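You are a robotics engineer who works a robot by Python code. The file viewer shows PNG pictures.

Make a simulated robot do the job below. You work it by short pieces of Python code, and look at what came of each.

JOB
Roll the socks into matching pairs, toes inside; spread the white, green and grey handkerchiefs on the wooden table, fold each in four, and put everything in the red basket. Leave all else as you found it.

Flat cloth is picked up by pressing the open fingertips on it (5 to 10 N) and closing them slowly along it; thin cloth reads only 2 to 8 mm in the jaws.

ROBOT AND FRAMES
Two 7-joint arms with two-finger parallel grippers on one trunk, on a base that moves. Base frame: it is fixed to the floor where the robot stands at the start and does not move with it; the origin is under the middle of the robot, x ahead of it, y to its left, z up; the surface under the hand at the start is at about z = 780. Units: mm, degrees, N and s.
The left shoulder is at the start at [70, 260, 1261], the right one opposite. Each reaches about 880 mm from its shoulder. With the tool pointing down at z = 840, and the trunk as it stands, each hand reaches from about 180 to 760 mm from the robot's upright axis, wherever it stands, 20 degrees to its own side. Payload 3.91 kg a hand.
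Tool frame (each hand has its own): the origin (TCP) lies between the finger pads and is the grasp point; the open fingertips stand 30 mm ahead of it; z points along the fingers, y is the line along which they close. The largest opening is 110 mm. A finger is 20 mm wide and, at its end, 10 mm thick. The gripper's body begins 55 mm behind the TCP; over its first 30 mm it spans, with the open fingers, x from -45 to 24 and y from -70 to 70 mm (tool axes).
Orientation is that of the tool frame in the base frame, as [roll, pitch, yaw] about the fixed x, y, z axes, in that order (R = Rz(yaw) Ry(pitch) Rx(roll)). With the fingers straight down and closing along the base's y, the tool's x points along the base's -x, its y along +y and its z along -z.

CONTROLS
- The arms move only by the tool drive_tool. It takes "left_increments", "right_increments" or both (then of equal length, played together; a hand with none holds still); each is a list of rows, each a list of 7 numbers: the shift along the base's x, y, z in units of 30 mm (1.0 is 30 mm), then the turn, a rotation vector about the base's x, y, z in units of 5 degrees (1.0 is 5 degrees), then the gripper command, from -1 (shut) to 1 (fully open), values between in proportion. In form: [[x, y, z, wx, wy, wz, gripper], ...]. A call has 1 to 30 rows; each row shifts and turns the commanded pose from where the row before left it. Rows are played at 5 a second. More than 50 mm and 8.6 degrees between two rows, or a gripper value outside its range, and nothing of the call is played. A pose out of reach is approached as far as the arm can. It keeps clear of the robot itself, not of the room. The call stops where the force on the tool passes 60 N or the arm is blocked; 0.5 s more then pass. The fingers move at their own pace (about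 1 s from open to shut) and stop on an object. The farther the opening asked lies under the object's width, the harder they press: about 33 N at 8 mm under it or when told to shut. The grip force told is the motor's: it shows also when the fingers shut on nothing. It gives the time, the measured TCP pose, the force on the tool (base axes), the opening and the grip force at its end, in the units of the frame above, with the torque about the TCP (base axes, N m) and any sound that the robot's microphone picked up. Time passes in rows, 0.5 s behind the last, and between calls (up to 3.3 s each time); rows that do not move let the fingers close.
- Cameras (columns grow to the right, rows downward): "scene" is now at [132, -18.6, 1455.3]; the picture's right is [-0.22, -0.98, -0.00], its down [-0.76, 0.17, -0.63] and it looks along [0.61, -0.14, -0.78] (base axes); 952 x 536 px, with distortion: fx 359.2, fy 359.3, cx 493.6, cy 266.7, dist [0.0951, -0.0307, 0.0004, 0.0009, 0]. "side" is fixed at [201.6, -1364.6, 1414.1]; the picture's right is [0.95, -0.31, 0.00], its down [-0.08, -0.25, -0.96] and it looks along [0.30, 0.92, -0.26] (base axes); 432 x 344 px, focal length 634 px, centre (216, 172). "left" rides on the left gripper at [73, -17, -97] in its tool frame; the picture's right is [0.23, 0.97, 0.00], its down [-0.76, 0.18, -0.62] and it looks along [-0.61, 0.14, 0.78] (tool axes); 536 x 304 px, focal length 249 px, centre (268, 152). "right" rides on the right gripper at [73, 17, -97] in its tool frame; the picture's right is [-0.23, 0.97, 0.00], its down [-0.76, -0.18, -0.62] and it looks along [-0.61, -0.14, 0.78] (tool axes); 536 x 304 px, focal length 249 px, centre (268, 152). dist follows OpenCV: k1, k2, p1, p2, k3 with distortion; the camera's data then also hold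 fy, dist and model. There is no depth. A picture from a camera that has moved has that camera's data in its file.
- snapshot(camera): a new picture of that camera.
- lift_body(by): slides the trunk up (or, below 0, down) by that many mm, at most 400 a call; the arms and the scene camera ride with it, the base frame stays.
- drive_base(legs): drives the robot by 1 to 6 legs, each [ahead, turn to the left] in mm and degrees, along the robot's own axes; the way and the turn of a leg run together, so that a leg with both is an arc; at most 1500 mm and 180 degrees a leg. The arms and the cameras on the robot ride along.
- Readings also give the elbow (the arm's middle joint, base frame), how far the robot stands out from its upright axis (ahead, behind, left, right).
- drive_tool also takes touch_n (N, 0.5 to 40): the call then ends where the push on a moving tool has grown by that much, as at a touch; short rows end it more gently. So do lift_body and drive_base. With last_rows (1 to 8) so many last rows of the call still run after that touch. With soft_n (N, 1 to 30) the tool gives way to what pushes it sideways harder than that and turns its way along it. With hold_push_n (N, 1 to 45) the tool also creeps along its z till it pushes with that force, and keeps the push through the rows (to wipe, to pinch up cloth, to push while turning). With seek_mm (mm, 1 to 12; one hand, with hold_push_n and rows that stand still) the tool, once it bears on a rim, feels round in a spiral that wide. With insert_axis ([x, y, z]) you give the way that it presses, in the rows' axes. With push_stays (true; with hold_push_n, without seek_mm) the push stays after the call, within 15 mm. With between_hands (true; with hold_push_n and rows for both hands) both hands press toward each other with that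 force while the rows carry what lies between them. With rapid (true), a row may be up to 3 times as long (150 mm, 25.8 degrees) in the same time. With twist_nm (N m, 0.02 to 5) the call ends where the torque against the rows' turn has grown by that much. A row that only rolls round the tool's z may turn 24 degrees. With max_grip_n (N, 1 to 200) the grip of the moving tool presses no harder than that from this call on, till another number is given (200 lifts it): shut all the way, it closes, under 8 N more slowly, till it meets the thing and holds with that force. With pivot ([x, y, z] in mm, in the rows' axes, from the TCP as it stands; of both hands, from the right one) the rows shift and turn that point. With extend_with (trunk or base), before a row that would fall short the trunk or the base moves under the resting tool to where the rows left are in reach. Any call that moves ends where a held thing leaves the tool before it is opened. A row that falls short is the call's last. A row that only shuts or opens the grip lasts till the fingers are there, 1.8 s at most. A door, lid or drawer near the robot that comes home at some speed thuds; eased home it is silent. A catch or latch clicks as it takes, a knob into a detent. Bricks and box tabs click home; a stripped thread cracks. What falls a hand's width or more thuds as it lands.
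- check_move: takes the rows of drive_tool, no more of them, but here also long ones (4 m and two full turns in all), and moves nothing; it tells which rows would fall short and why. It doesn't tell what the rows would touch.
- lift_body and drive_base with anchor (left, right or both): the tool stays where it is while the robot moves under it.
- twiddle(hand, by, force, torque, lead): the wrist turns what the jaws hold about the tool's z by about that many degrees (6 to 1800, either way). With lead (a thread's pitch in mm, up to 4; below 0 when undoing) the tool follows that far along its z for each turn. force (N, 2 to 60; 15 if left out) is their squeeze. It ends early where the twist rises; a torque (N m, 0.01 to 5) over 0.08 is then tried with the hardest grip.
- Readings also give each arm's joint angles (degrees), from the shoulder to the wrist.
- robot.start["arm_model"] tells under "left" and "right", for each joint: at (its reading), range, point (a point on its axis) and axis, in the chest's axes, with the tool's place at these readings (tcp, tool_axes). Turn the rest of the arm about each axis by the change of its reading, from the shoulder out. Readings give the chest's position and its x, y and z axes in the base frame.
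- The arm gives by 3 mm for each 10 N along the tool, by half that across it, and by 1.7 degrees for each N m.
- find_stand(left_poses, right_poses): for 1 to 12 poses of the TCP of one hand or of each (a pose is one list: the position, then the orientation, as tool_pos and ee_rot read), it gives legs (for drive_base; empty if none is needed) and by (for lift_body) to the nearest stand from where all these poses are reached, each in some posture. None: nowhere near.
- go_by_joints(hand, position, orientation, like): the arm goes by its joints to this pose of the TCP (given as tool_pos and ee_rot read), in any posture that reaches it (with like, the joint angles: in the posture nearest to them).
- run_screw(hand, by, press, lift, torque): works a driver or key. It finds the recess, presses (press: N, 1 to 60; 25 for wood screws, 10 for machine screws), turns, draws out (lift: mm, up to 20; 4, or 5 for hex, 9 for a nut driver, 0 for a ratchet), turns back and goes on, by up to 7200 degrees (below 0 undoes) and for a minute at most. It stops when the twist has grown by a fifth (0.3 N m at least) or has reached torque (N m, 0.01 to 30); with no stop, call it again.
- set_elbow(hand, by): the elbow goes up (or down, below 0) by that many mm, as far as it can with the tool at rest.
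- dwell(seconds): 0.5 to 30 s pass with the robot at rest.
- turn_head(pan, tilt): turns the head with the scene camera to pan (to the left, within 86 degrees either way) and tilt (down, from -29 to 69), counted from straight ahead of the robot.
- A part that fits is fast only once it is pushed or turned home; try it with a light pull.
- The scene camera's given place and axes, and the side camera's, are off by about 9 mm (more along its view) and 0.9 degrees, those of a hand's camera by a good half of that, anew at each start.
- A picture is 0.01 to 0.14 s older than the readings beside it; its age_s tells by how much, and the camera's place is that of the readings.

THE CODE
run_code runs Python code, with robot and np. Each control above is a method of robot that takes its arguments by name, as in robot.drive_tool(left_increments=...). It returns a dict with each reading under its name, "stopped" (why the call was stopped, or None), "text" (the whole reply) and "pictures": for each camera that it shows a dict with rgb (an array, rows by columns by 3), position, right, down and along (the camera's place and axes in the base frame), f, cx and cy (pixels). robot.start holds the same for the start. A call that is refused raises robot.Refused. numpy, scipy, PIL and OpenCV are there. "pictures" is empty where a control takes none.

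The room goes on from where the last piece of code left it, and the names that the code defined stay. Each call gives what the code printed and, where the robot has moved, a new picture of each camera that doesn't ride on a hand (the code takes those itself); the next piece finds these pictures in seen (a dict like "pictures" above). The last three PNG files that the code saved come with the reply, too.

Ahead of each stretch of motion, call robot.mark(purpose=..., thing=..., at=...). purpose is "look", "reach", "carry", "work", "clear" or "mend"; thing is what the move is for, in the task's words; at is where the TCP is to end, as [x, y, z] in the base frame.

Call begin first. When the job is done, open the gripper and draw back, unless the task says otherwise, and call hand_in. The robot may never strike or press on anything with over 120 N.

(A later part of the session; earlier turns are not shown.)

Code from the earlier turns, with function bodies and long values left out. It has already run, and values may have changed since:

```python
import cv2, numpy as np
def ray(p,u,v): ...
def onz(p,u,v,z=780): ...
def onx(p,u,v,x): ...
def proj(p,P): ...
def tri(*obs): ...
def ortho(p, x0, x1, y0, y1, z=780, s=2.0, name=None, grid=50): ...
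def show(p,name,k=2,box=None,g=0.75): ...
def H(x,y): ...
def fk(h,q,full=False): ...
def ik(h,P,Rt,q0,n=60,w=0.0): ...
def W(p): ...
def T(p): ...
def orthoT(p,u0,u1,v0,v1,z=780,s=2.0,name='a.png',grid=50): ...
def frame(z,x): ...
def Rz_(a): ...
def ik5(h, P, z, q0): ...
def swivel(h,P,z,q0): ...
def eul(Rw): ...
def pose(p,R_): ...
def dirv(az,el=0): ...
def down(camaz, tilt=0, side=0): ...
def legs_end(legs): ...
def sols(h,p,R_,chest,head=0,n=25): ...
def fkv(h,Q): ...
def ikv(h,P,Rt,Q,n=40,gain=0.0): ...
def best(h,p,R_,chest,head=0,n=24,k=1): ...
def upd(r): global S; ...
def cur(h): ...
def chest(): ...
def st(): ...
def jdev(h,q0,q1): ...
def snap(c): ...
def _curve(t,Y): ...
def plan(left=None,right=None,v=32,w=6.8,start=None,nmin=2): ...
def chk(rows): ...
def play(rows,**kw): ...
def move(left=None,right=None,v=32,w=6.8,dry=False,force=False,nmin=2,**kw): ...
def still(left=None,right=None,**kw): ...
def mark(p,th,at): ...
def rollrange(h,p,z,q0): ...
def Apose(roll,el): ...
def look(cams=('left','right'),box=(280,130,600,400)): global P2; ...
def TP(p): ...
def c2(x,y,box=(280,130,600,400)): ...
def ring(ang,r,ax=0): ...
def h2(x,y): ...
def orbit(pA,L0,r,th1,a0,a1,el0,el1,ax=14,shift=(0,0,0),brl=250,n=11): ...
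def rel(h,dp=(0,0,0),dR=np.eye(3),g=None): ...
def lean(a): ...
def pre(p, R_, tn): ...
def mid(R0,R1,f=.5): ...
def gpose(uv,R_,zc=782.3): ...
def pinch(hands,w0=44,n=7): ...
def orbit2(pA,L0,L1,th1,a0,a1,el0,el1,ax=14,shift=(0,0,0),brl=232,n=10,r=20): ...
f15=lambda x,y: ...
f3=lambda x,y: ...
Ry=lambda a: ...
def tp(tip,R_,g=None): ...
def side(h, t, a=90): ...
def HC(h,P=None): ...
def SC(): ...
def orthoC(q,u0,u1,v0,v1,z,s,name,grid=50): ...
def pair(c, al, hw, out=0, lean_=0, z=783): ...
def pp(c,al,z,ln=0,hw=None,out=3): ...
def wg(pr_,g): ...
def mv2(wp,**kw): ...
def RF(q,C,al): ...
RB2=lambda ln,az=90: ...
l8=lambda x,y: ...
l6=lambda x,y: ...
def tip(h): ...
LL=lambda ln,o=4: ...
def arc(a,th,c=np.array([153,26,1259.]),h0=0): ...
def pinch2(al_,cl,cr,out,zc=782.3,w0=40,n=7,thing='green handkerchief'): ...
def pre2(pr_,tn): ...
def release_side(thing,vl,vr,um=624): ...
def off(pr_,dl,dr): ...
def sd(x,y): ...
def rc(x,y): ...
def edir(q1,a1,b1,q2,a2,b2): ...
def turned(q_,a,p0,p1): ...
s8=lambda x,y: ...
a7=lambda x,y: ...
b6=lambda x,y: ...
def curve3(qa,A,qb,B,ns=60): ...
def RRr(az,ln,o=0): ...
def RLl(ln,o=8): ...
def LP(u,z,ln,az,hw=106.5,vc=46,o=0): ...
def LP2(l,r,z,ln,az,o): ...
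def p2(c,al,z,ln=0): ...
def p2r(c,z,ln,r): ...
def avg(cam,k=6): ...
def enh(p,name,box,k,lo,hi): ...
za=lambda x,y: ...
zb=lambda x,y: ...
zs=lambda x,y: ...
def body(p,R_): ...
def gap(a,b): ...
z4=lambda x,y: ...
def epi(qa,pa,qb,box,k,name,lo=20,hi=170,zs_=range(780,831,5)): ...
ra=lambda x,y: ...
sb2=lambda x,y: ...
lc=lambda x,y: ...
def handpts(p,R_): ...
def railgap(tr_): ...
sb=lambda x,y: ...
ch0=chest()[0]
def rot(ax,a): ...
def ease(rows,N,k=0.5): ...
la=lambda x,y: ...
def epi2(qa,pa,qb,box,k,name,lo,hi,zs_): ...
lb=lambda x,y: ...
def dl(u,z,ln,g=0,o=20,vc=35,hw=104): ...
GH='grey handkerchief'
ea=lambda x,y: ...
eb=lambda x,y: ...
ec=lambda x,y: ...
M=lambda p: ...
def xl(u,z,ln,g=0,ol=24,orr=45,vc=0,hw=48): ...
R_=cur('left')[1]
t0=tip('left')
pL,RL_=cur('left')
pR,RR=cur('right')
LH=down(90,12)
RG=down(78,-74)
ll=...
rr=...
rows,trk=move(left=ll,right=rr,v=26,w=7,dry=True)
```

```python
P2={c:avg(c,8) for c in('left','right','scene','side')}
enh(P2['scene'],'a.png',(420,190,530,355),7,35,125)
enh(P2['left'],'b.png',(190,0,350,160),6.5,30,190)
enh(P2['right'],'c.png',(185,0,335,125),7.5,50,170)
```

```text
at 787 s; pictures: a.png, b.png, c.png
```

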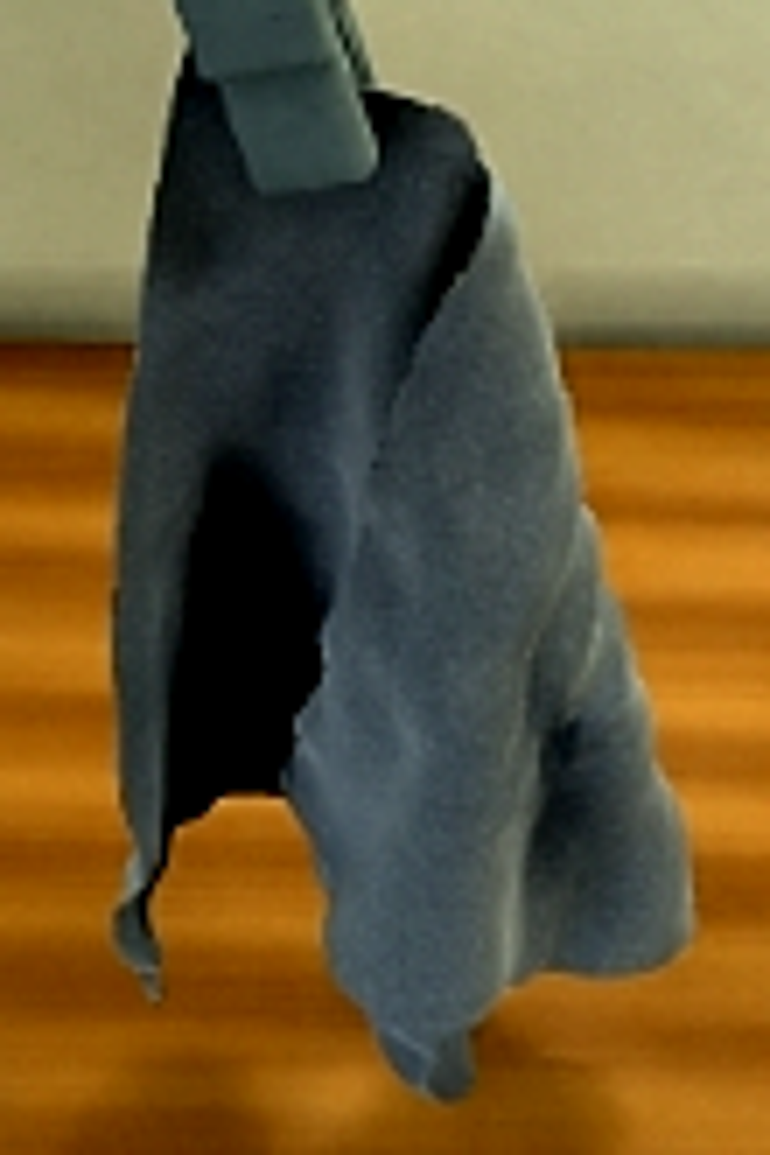

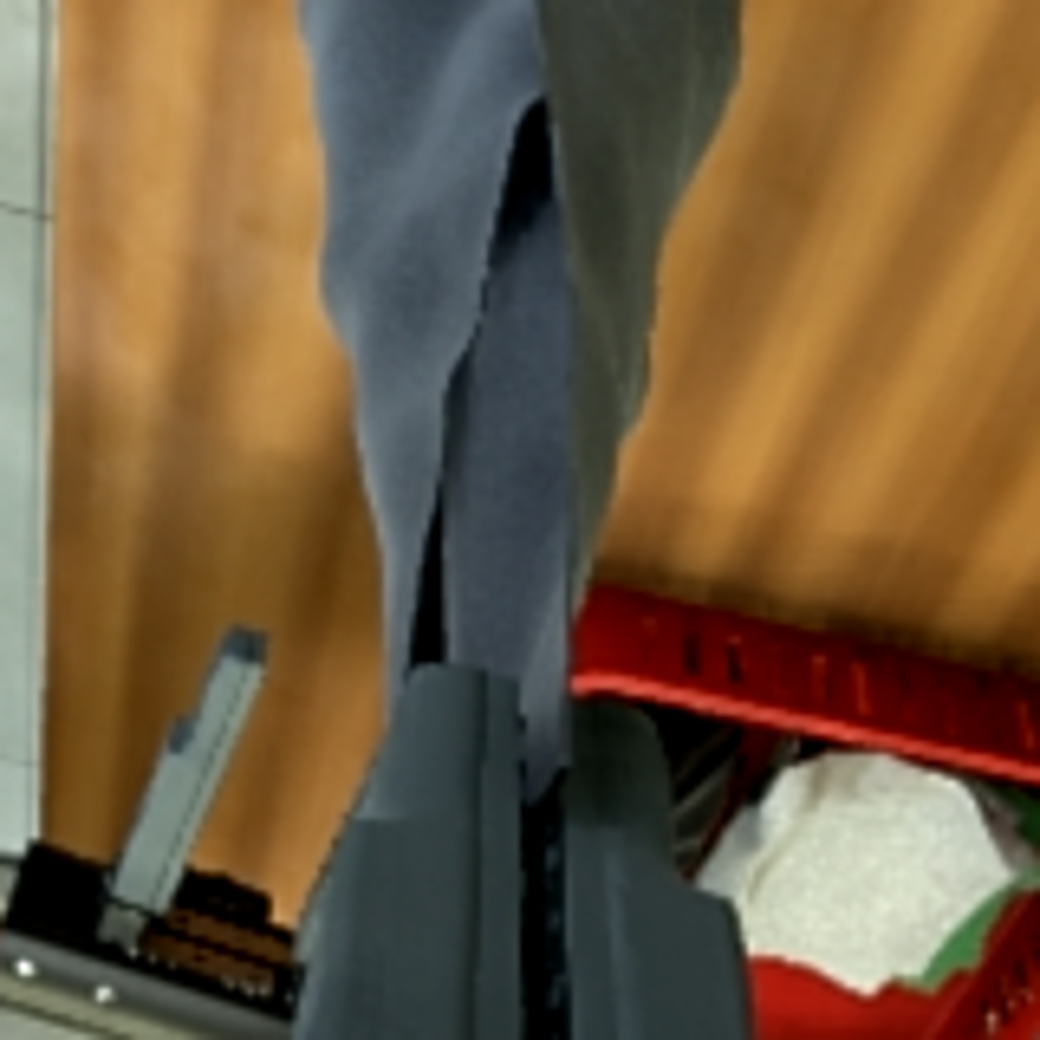

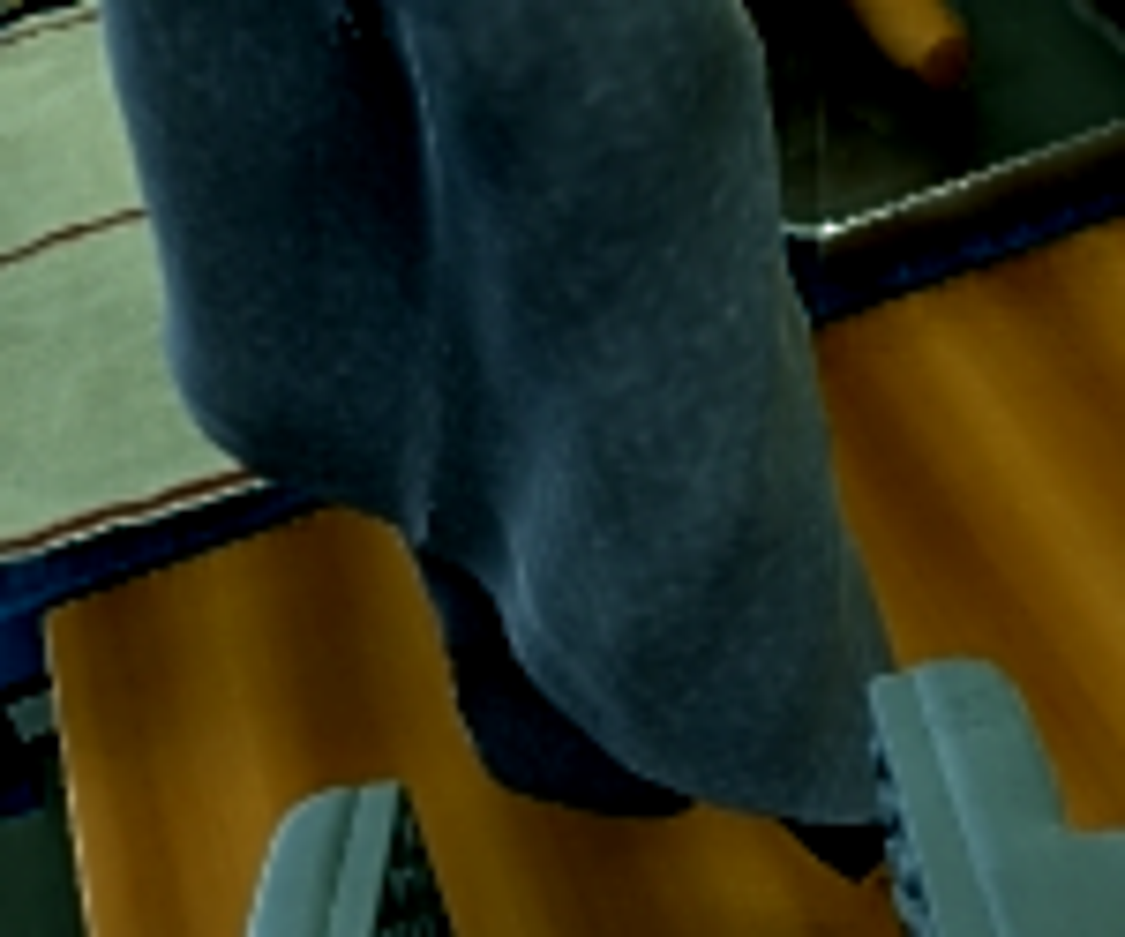

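```python
sc=SC();tl=tip('left');print(tl)
ea=lambda x,y:(420+(x+.5)/7-.5,190+(y+.5)/7-.5)
o,r=ray(sc,*ea(157,997))
for t in range(540,680,20):
    X=o+r*t;print(t,X.round(),round(np.linalg.norm(X-tl)))
RL_=cur('left')[1]
for a in(-240,-250,-260):print(a,best('left',*tp((610,62,1162),Rz_(a)@RL_)[:2],ch0))
def yl(u,z,ln,g=0,ol=40,orr=12,vc=35,hw=104):return tp((u,vc+hw,z),Ry(-ln)@down(-90,-ol),g),tp((u,vc-hw,z),Ry(-ln)@down(90,-orr),g)
for a in[(700,1070,20),(803,1030,38),(735,985,34),(614,864,22),(552,799,12)]:
    A,B=yl(*a);print(a,best('left',A[0],A[1],ch0),best('right',B[0],B[1],ch0),handpts(*A[:2])[:,2].min().round(),railgap(([B[0]],[B[1]],0)),railgap(([A[0]],[A[1]],0)))
```

```text
[ 610.01246736   61.29898329 1161.24490929]
540 [549.  99. 982.] 193
560 [558. 102. 965.] 207
580 [568. 105. 947.] 222
600 [577. 107. 930.] 238
620 [587. 110. 913.] 255
640 [596. 113. 895.] 271
660 [606. 116. 878.] 289
-240 (21, [139, -1, -115, 108, -60, 32, -133])
-250 (23, [138, 1, -113, 110, -60, 29, -143])
-260 (22, [143, 0, -120, 112, -50, 29, -150])
(700, 1070, 20) (29, [88, 45, -80, 114, -54, 1, -118]) (28, [121, 20, -118, 114, -52, -1, -89]) 1057.0 95.6 91.4
(803, 1030, 38) (33, [91, 41, -101, 101, -26, -5, -139]) (31, [104, 22, -110, 103, -53, -25, -107]) 1013.0 39.7 39.7
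(735, 985, 34) (32, [80, 46, -93, 112, -32, -13, -139]) (29, [102, 22, -113, 114, -55, -31, -96]) 968.0 115.1 115.4
(614, 864, 22) (25, [41, 46, -61, 118, -48, -23, -146]) (21, [87, 21, -115, 122, -58, -39, -88]) 851.0 255.1 259.7
(552, 799, 12) (27, [44, 48, -80, 116, -36, -20, -144]) (24, [77, 21, -115, 120, -57, -38, -91]) 789.0 307.2 315.7
at 787 s; pictures: none, as the robot has not moved
```

```python
RR=cur('right')[1];RG=down(104,-74);K4=np.array([577,107,930.]);ROT=-252
K4n=Rz_(ROT)@(K4-tl)+tl;print(K4n)
so=K4n+[0,0,10]-72*RG[:,2];print(so)
ll=[tp(tl,Rz_(ROT*f)@RL_,0) for f in(.2,.4,.6,.8,1)]
t0=tip('right')
rr=[tp(t0+(so-t0)*f,mid(RR,RG,f),36) for f in(.1,.25,.45,.7,1)]
mark('mend',GH,rr[-1][0])
move(left=ll,right=rr,v=24,w=8.2);upd(robot.dwell(seconds=1.0));st();look(('right','left'),box=(400,170,620,380))
```

```text
[576.74963106  15.77987027 930.        ]
[593.49324918 -51.37511404 959.84588962]
  > left joints allow a turn about the tool's z of: [30.0, -320.0]
  > right joints allow a turn about the tool's z of: [310.0, -60.0]
t 795.8 stopped None chest [ 153.   26. 1258.] 0.2
  left [ 604.2   59.4 1191. ] z [ 0.19  0.06 -0.98] x [-0.93 -0.31 -0.2 ] F [-0.5  0.5  0.4] open 1.6 grip 32.6 q [147, -3, -125, 111, -43, 32, -140] elb [ 443.  240. 1563.]
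  right [600.3 -79.2 967.6] z [-0.23  0.93 -0.27] x [-0.07  0.26  0.96] F [-0.5 -1.5 -0.8] open 34.4 grip 0.1 q [80, 44, -117, 102, -2, 39, -124] elb [ 508. -477. 1191.]
at 796 s; pictures: scene, side, a.png, b.png, c.png
```

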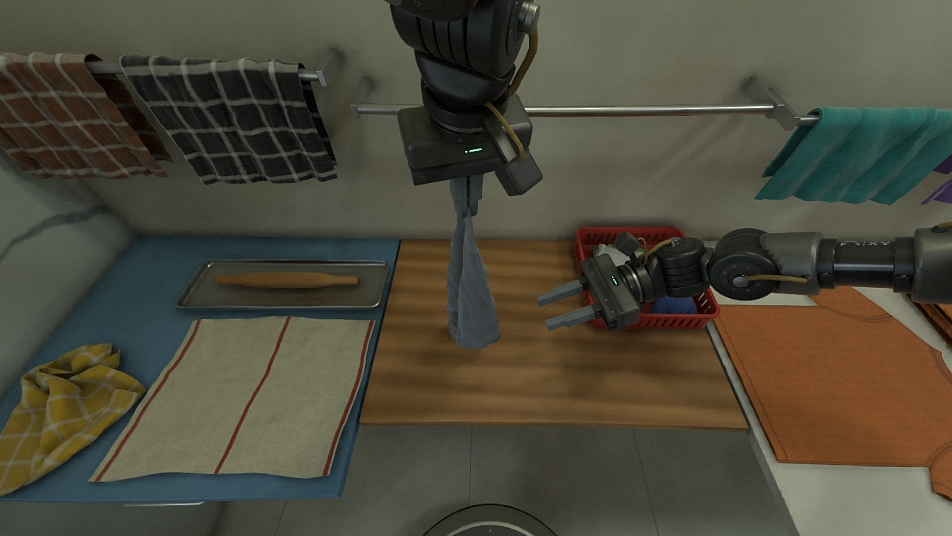

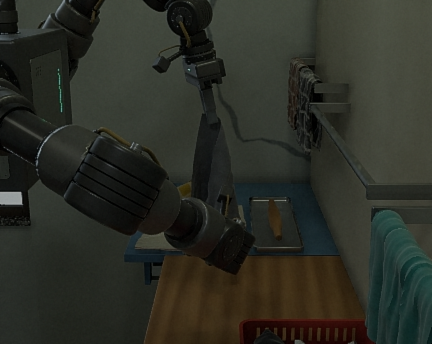

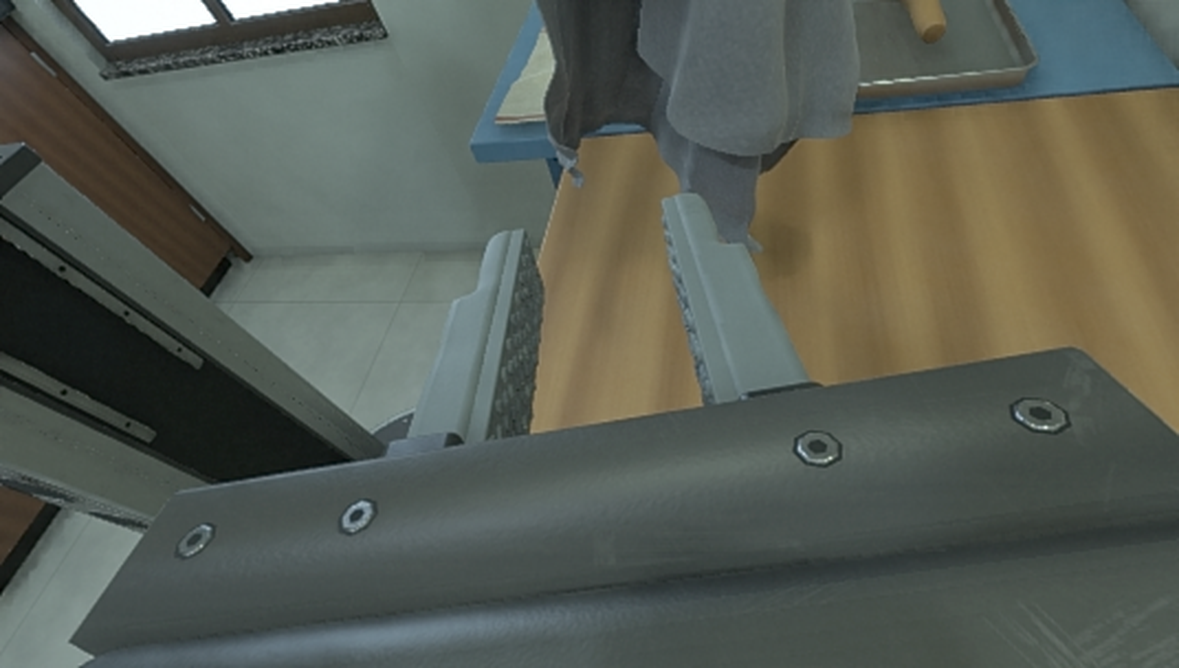

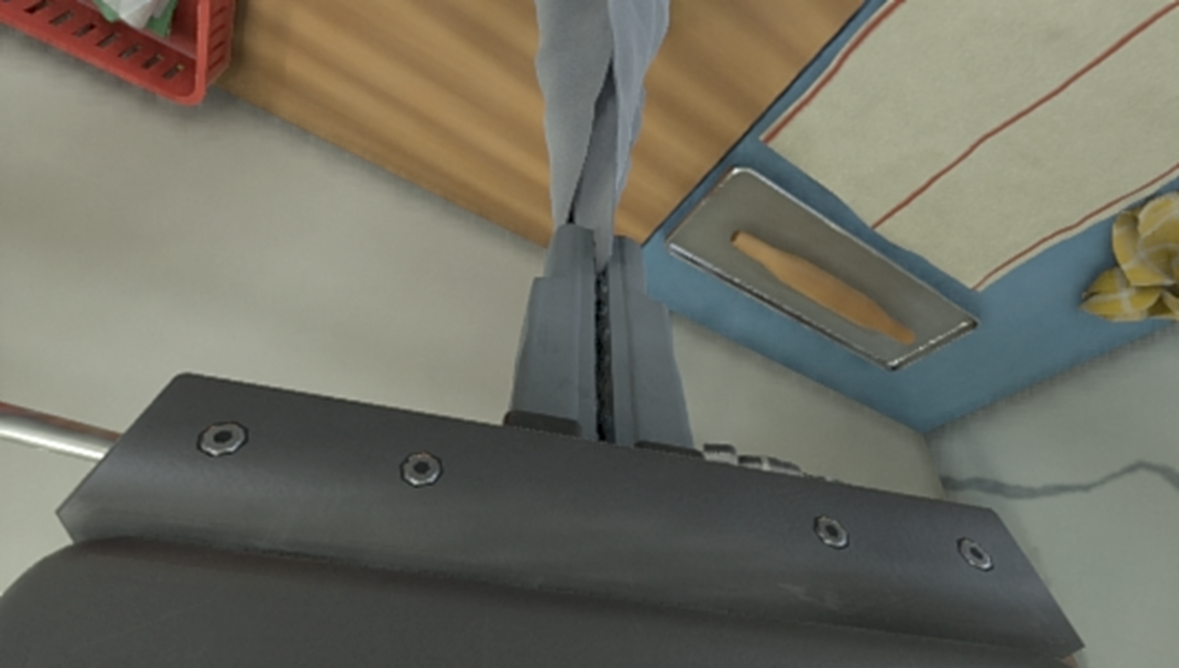

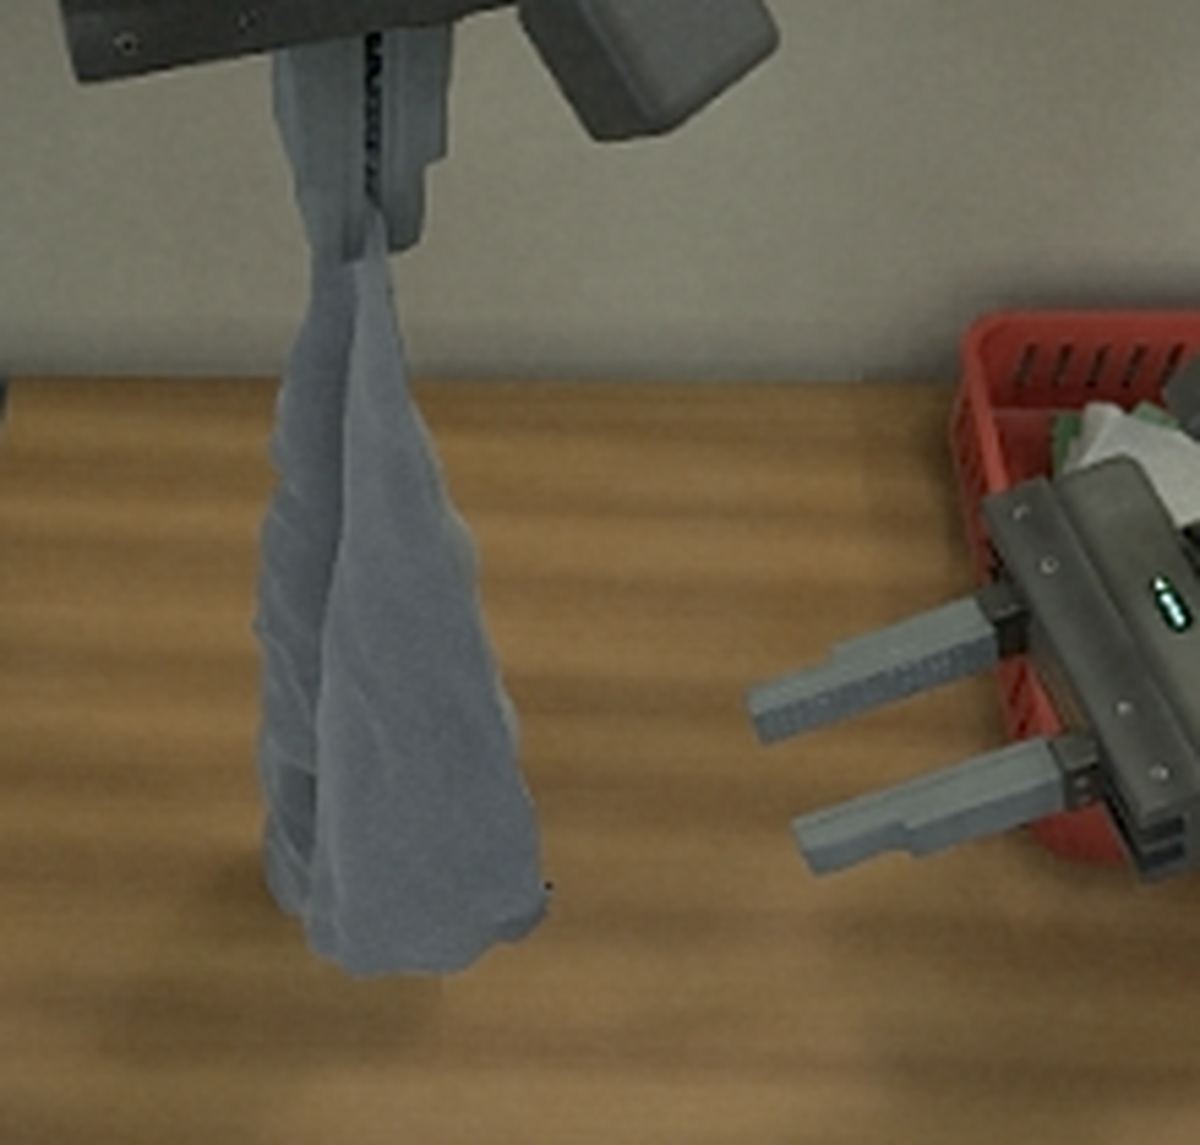

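```python
P2={c:avg(c,6) for c in('left','right','scene','side')}
qr,sc=HC('right'),SC();bx=(400,170,620,380)
K4,er=tri((qr,*h2(578,185)),(sc,*c2(548,888,bx)));print(K4.round(1),er,np.linalg.norm(K4-tip('left')))
o,r=ray(sc,*c2(545,850,bx))
for t in range(560,640,10):X=o+r*t;print(t,X.round(),((proj(qr,X)[0]+.5)*2.2).round())
enh(P2['right'],'a.png',(225,0,325,110),9,30,170)
enh(P2['scene'],'b.png',(440,270,520,360),11,40,130)
st()
```

```text
[570.    9.9 934. ] [5.6, 5.6] 236.77728156850793
560 [570.  15. 965.] [570.  89.]
570 [575.  14. 957.] [590. 111.]
580 [580.  14. 948.] [609. 132.]
590 [585.  14. 939.] [627. 152.]
600 [590.  14. 931.] [644. 171.]
610 [595.  14. 922.] [660. 189.]
620 [600.  14. 913.] [675. 206.]
630 [604.  14. 905.] [689. 222.]
t 795.8 stopped None chest [ 153.   26. 1258.] 0.2
  left [ 604.2   59.4 1191. ] z [ 0.19  0.06 -0.98] x [-0.93 -0.31 -0.2 ] F [-0.5  0.5  0.4] open 1.6 grip 32.6 q [147, -3, -125, 111, -43, 32, -140] elb [ 443.  240. 1563.]
  right [600.3 -79.2 967.6] z [-0.23  0.93 -0.27] x [-0.07  0.26  0.96] F [-0.5 -1.5 -0.8] open 34.4 grip 0.1 q [80, 44, -117, 102, -2, 39, -124] elb [ 508. -477. 1191.]
at 798 s; pictures: a.png, b.png
```

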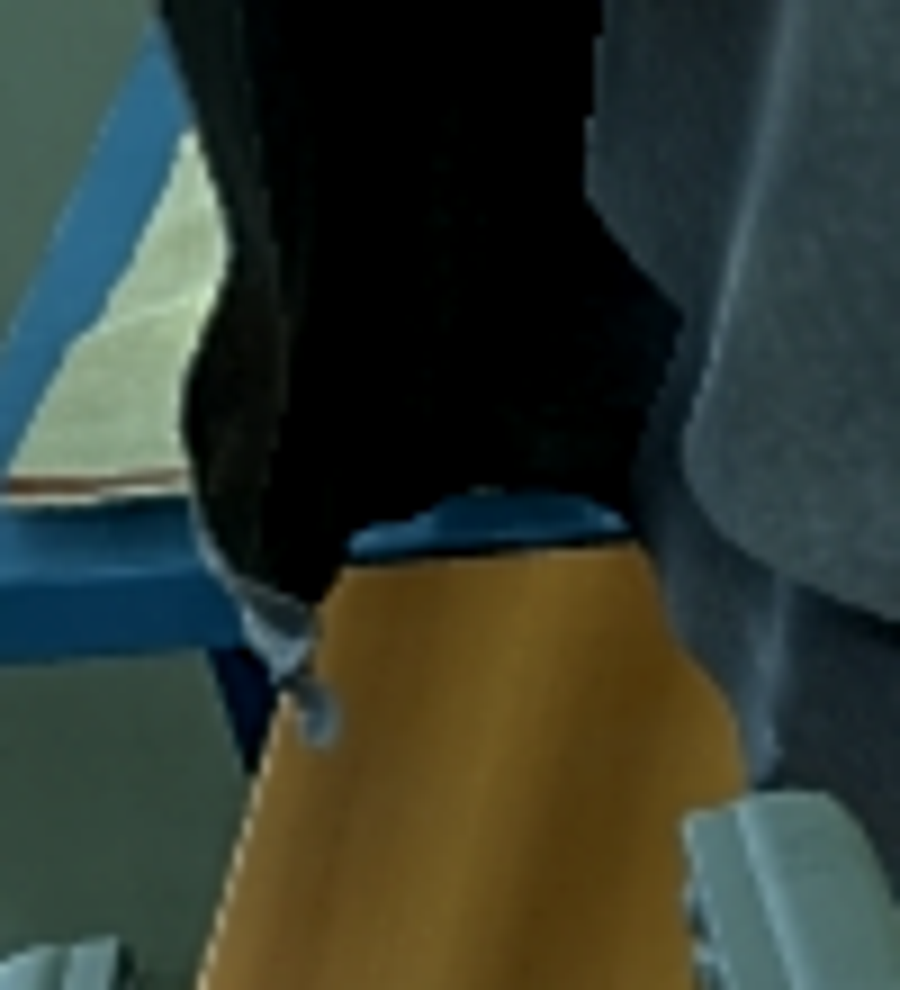

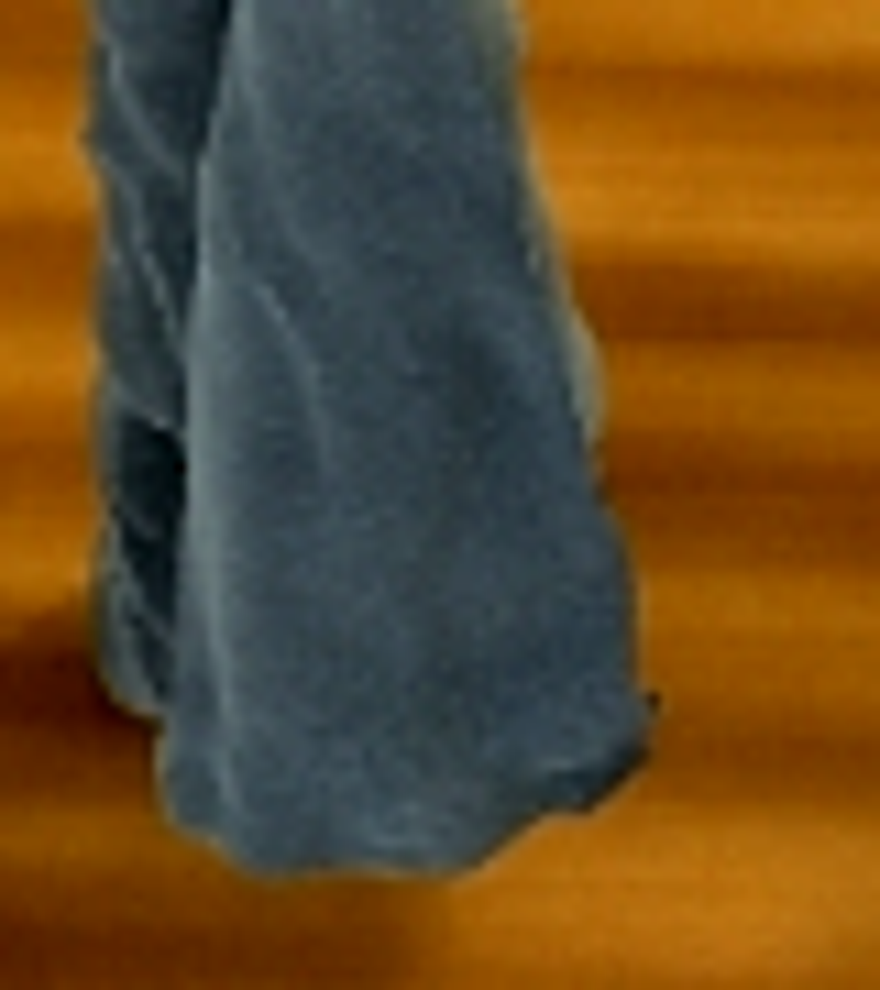

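```python
qr0=qr;ra=lambda x,y:(225+(x+.5)/9-.5,(y+.5)/9-.5);sb=lambda x,y:(440+(x+.5)/11-.5,270+(y+.5)/11-.5)
for a,b in[((325,745),(655,705)),((325,745),(590,810)),((310,610),(655,705)),((185,420),(635,560))]:print(tri((qr,*ra(*a)),(sc,*sb(*b))))
RG=down(102,-76);tg=np.array([564.,33,945])
mark('mend',GH,tg-30*RG[:,2])
move(right=[tp(tg-55*RG[:,2],RG,36),tp(tg-22*RG[:,2],RG,34)],v=14)
st();look(('right','left'),box=(430,270,560,380));show(P2['right'],'b.png',7,(200,20,340,170))
```

```text
(array([567.99793087,  11.64161672, 934.00968712]), [5.4, 5.4])
(array([560.34392174,  22.97433819, 921.82081377]), [2.2, 2.2])
(array([565.9700241 ,  14.00991602, 943.92274306]), [1.8, 1.8])
(array([567.59018629,  12.94708549, 969.56095163]), [9.1, 9.1])
  > right joints allow a turn about the tool's z of: [310.0, -50.0]
t 799.2 stopped None chest [ 153.   26. 1258.] 0.2
  left [ 604.3   59.5 1191. ] z [ 0.19  0.06 -0.98] x [-0.93 -0.31 -0.2 ] F [-0.2  0.7  0.5] open 1.6 grip 33.0 q [147, -3, -125, 111, -43, 32, -140] elb [ 443.  240. 1563.]
  right [574.1 -16.2 957.7] z [-0.2   0.95 -0.24] x [-0.05  0.24  0.97] F [-0.2 -1.3 -0.7] open 34.4 grip 0.0 q [75, 39, -116, 106, 3, 28, -123] elb [ 523. -447. 1165.]
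at 799 s; pictures: scene, side, a.png, c.png, b.png
```

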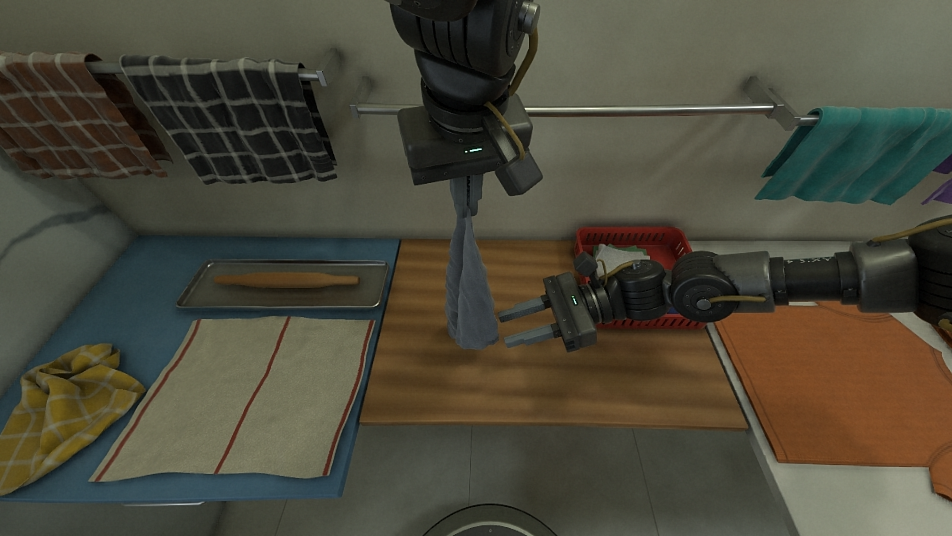

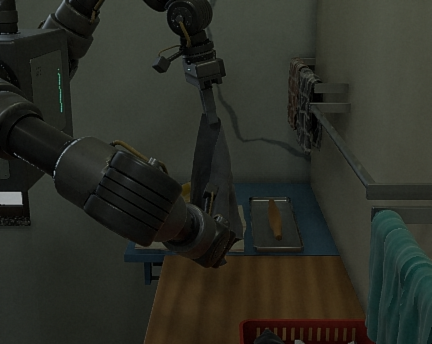

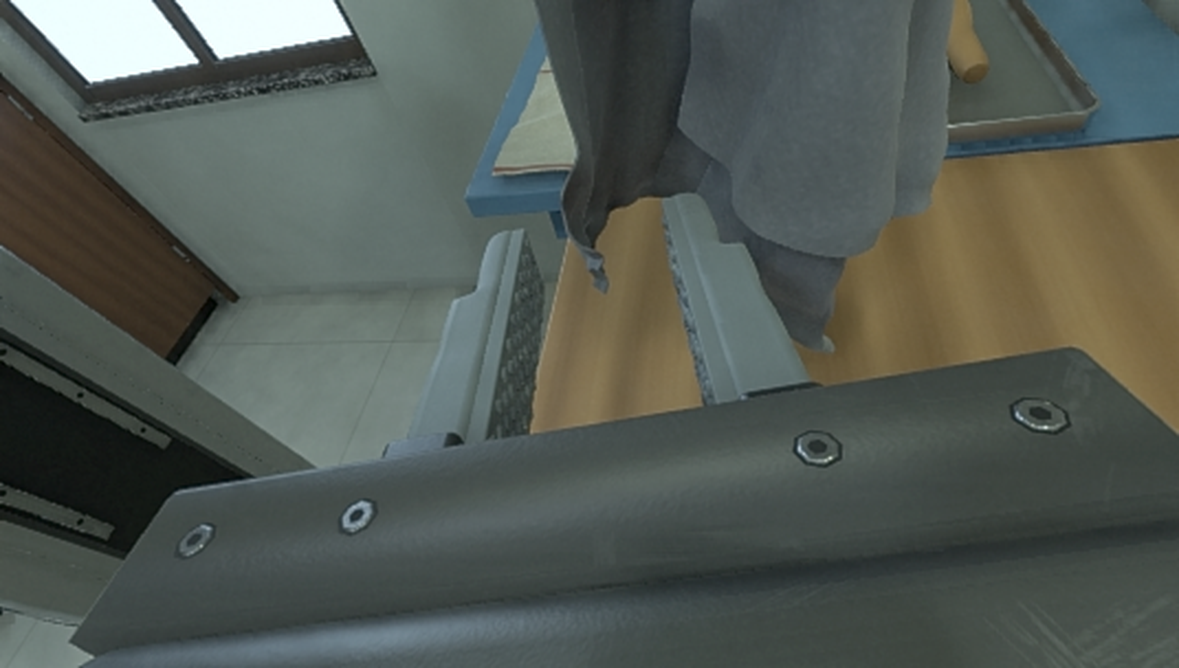

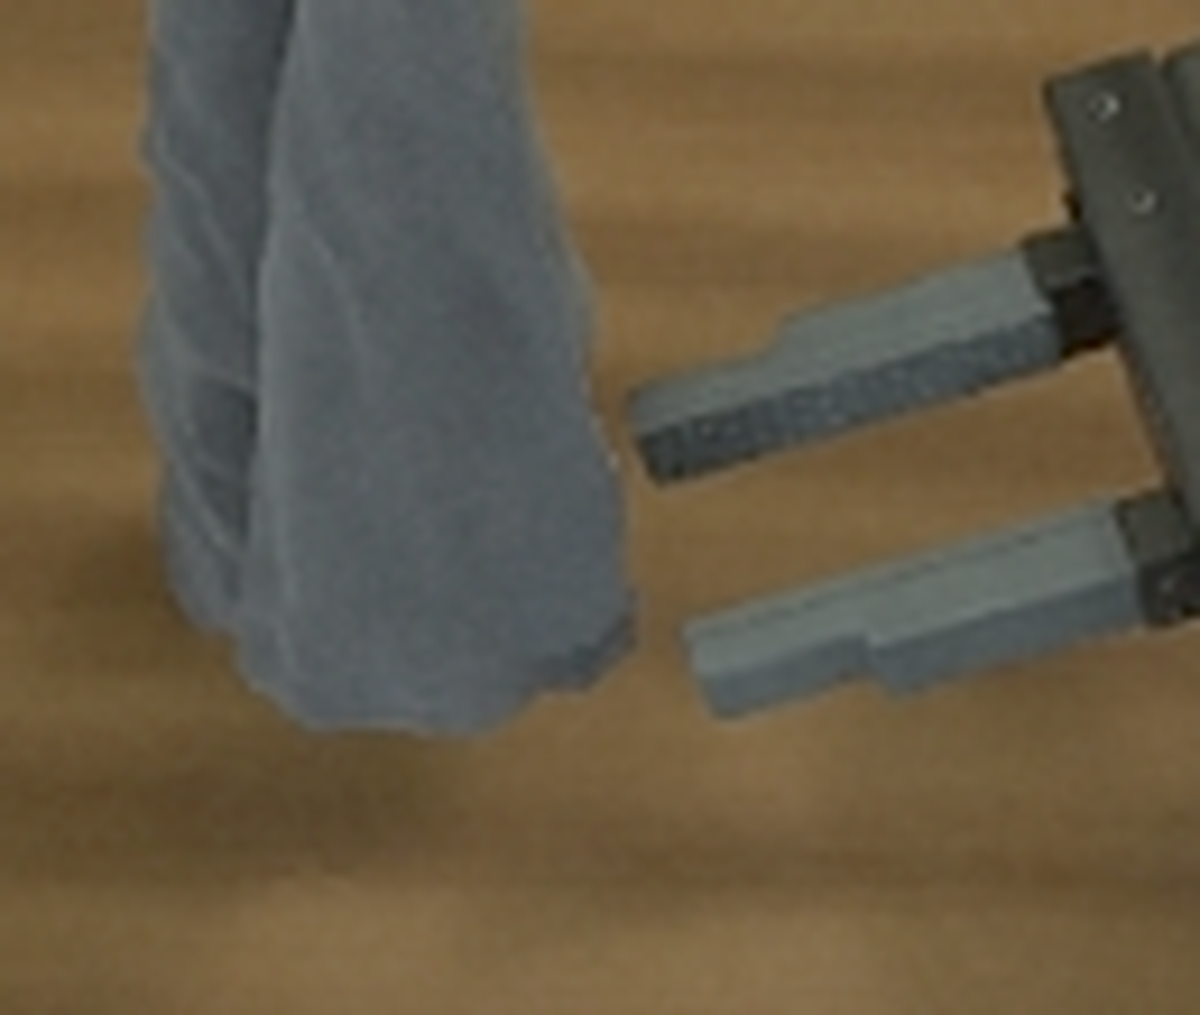

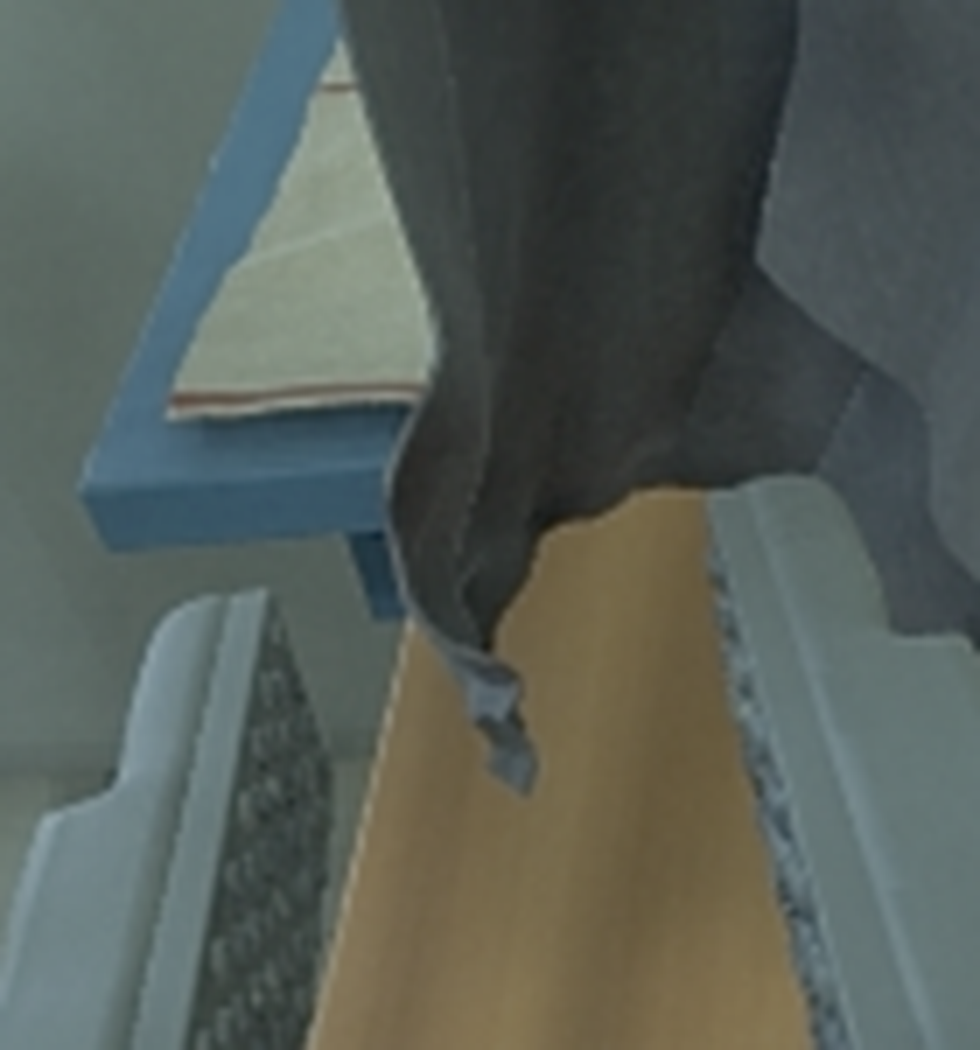

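```python
qr=HC('right');rb=lambda x,y:(200+(x+.5)/7-.5,20+(y+.5)/7-.5);p,R_=cur('right');sc=SC();bx=(430,270,560,380)
for nm,a,b in[('tip',(325,745),(527,795)),('kink',(310,610),(518,678)),('bulge',(185,420),(388,500)),('bottom edge',(345,560),(540,535))]:
    X,er=tri((qr0,*ra(*a)),(qr,*rb(*b)));print(nm,X.round(1),er,(R_.T@(X-tip('right'))).round(1),((proj(sc,X)[0]-bx[:2]+.5)*1200/130).round())
print(((proj(sc,tip('right'))[0]-bx[:2]+.5)*1200/130).round())
```

```text
tip [558.1  22.8 920. ] [0.1, 0.1] [-26.6  -7.5  19.3] [596. 707.]
kink [559.9  25.  934.4] [0.1, 0.1] [-12.3  -5.4  17.6] [583. 659.]
bulge [549.8  33.3 950. ] [0.3, 0.3] [  5.3 -13.5  23.8] [533. 670.]
bottom edge [545.5  83.2 899.9] [2.1, 2.1] [-31.3  -7.2  84. ] [253. 824.]
[659. 570.]
at 799 s; pictures: none, as the robot has not moved
```

```python
tg=np.array([556.,41,932]);RG=R_
mark('mend',GH,tg-30*RG[:,2])
move(right=[tp(tg-20*RG[:,2]+[0,0,1],RG,34),tp(tg-5*RG[:,2],RG,32),tp(tg,RG,26)],v=9)
qq=snap('right');show(qq,'b.png',7,(200,20,340,170))
move(right=[tp(tg+[0,1,0],RG,13),tp(tg+[0,1,0],RG,0)],v=3);still(right=[0])
st();P2={c:snap(c) for c in('left','right','scene','side')};show(P2['right'],'a.png',7,(200,20,340,170));show(P2['scene'],'c.png',9,(430,270,560,380))
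```

```text
> right joints allow a turn about the tool's z of: [310.0, -50.0]
  > right joints allow a turn about the tool's z of: [310.0, -50.0]
  > right joints allow a turn about the tool's z of: [310.0, -50.0]
t 801.7 stopped None chest [ 153.   26. 1258.] 0.2
  left [ 604.2   59.4 1191. ] z [ 0.19  0.06 -0.98] x [-0.93 -0.31 -0.2 ] F [-0.6  0.7  0.6] open 1.6 grip 32.9 q [147, -3, -125, 111, -43, 32, -140] elb [ 443.  240. 1563.]
  right [562.1  12.8 939.1] z [-0.2   0.95 -0.24] x [-0.05  0.23  0.97] F [-0.3 -1.6 -0.9] open 1.9 grip 33.0 q [72, 35, -116, 105, 4, 24, -124] elb [ 531. -425. 1145.]
at 802 s; pictures: scene, side, b.png, a.png, c.png
```

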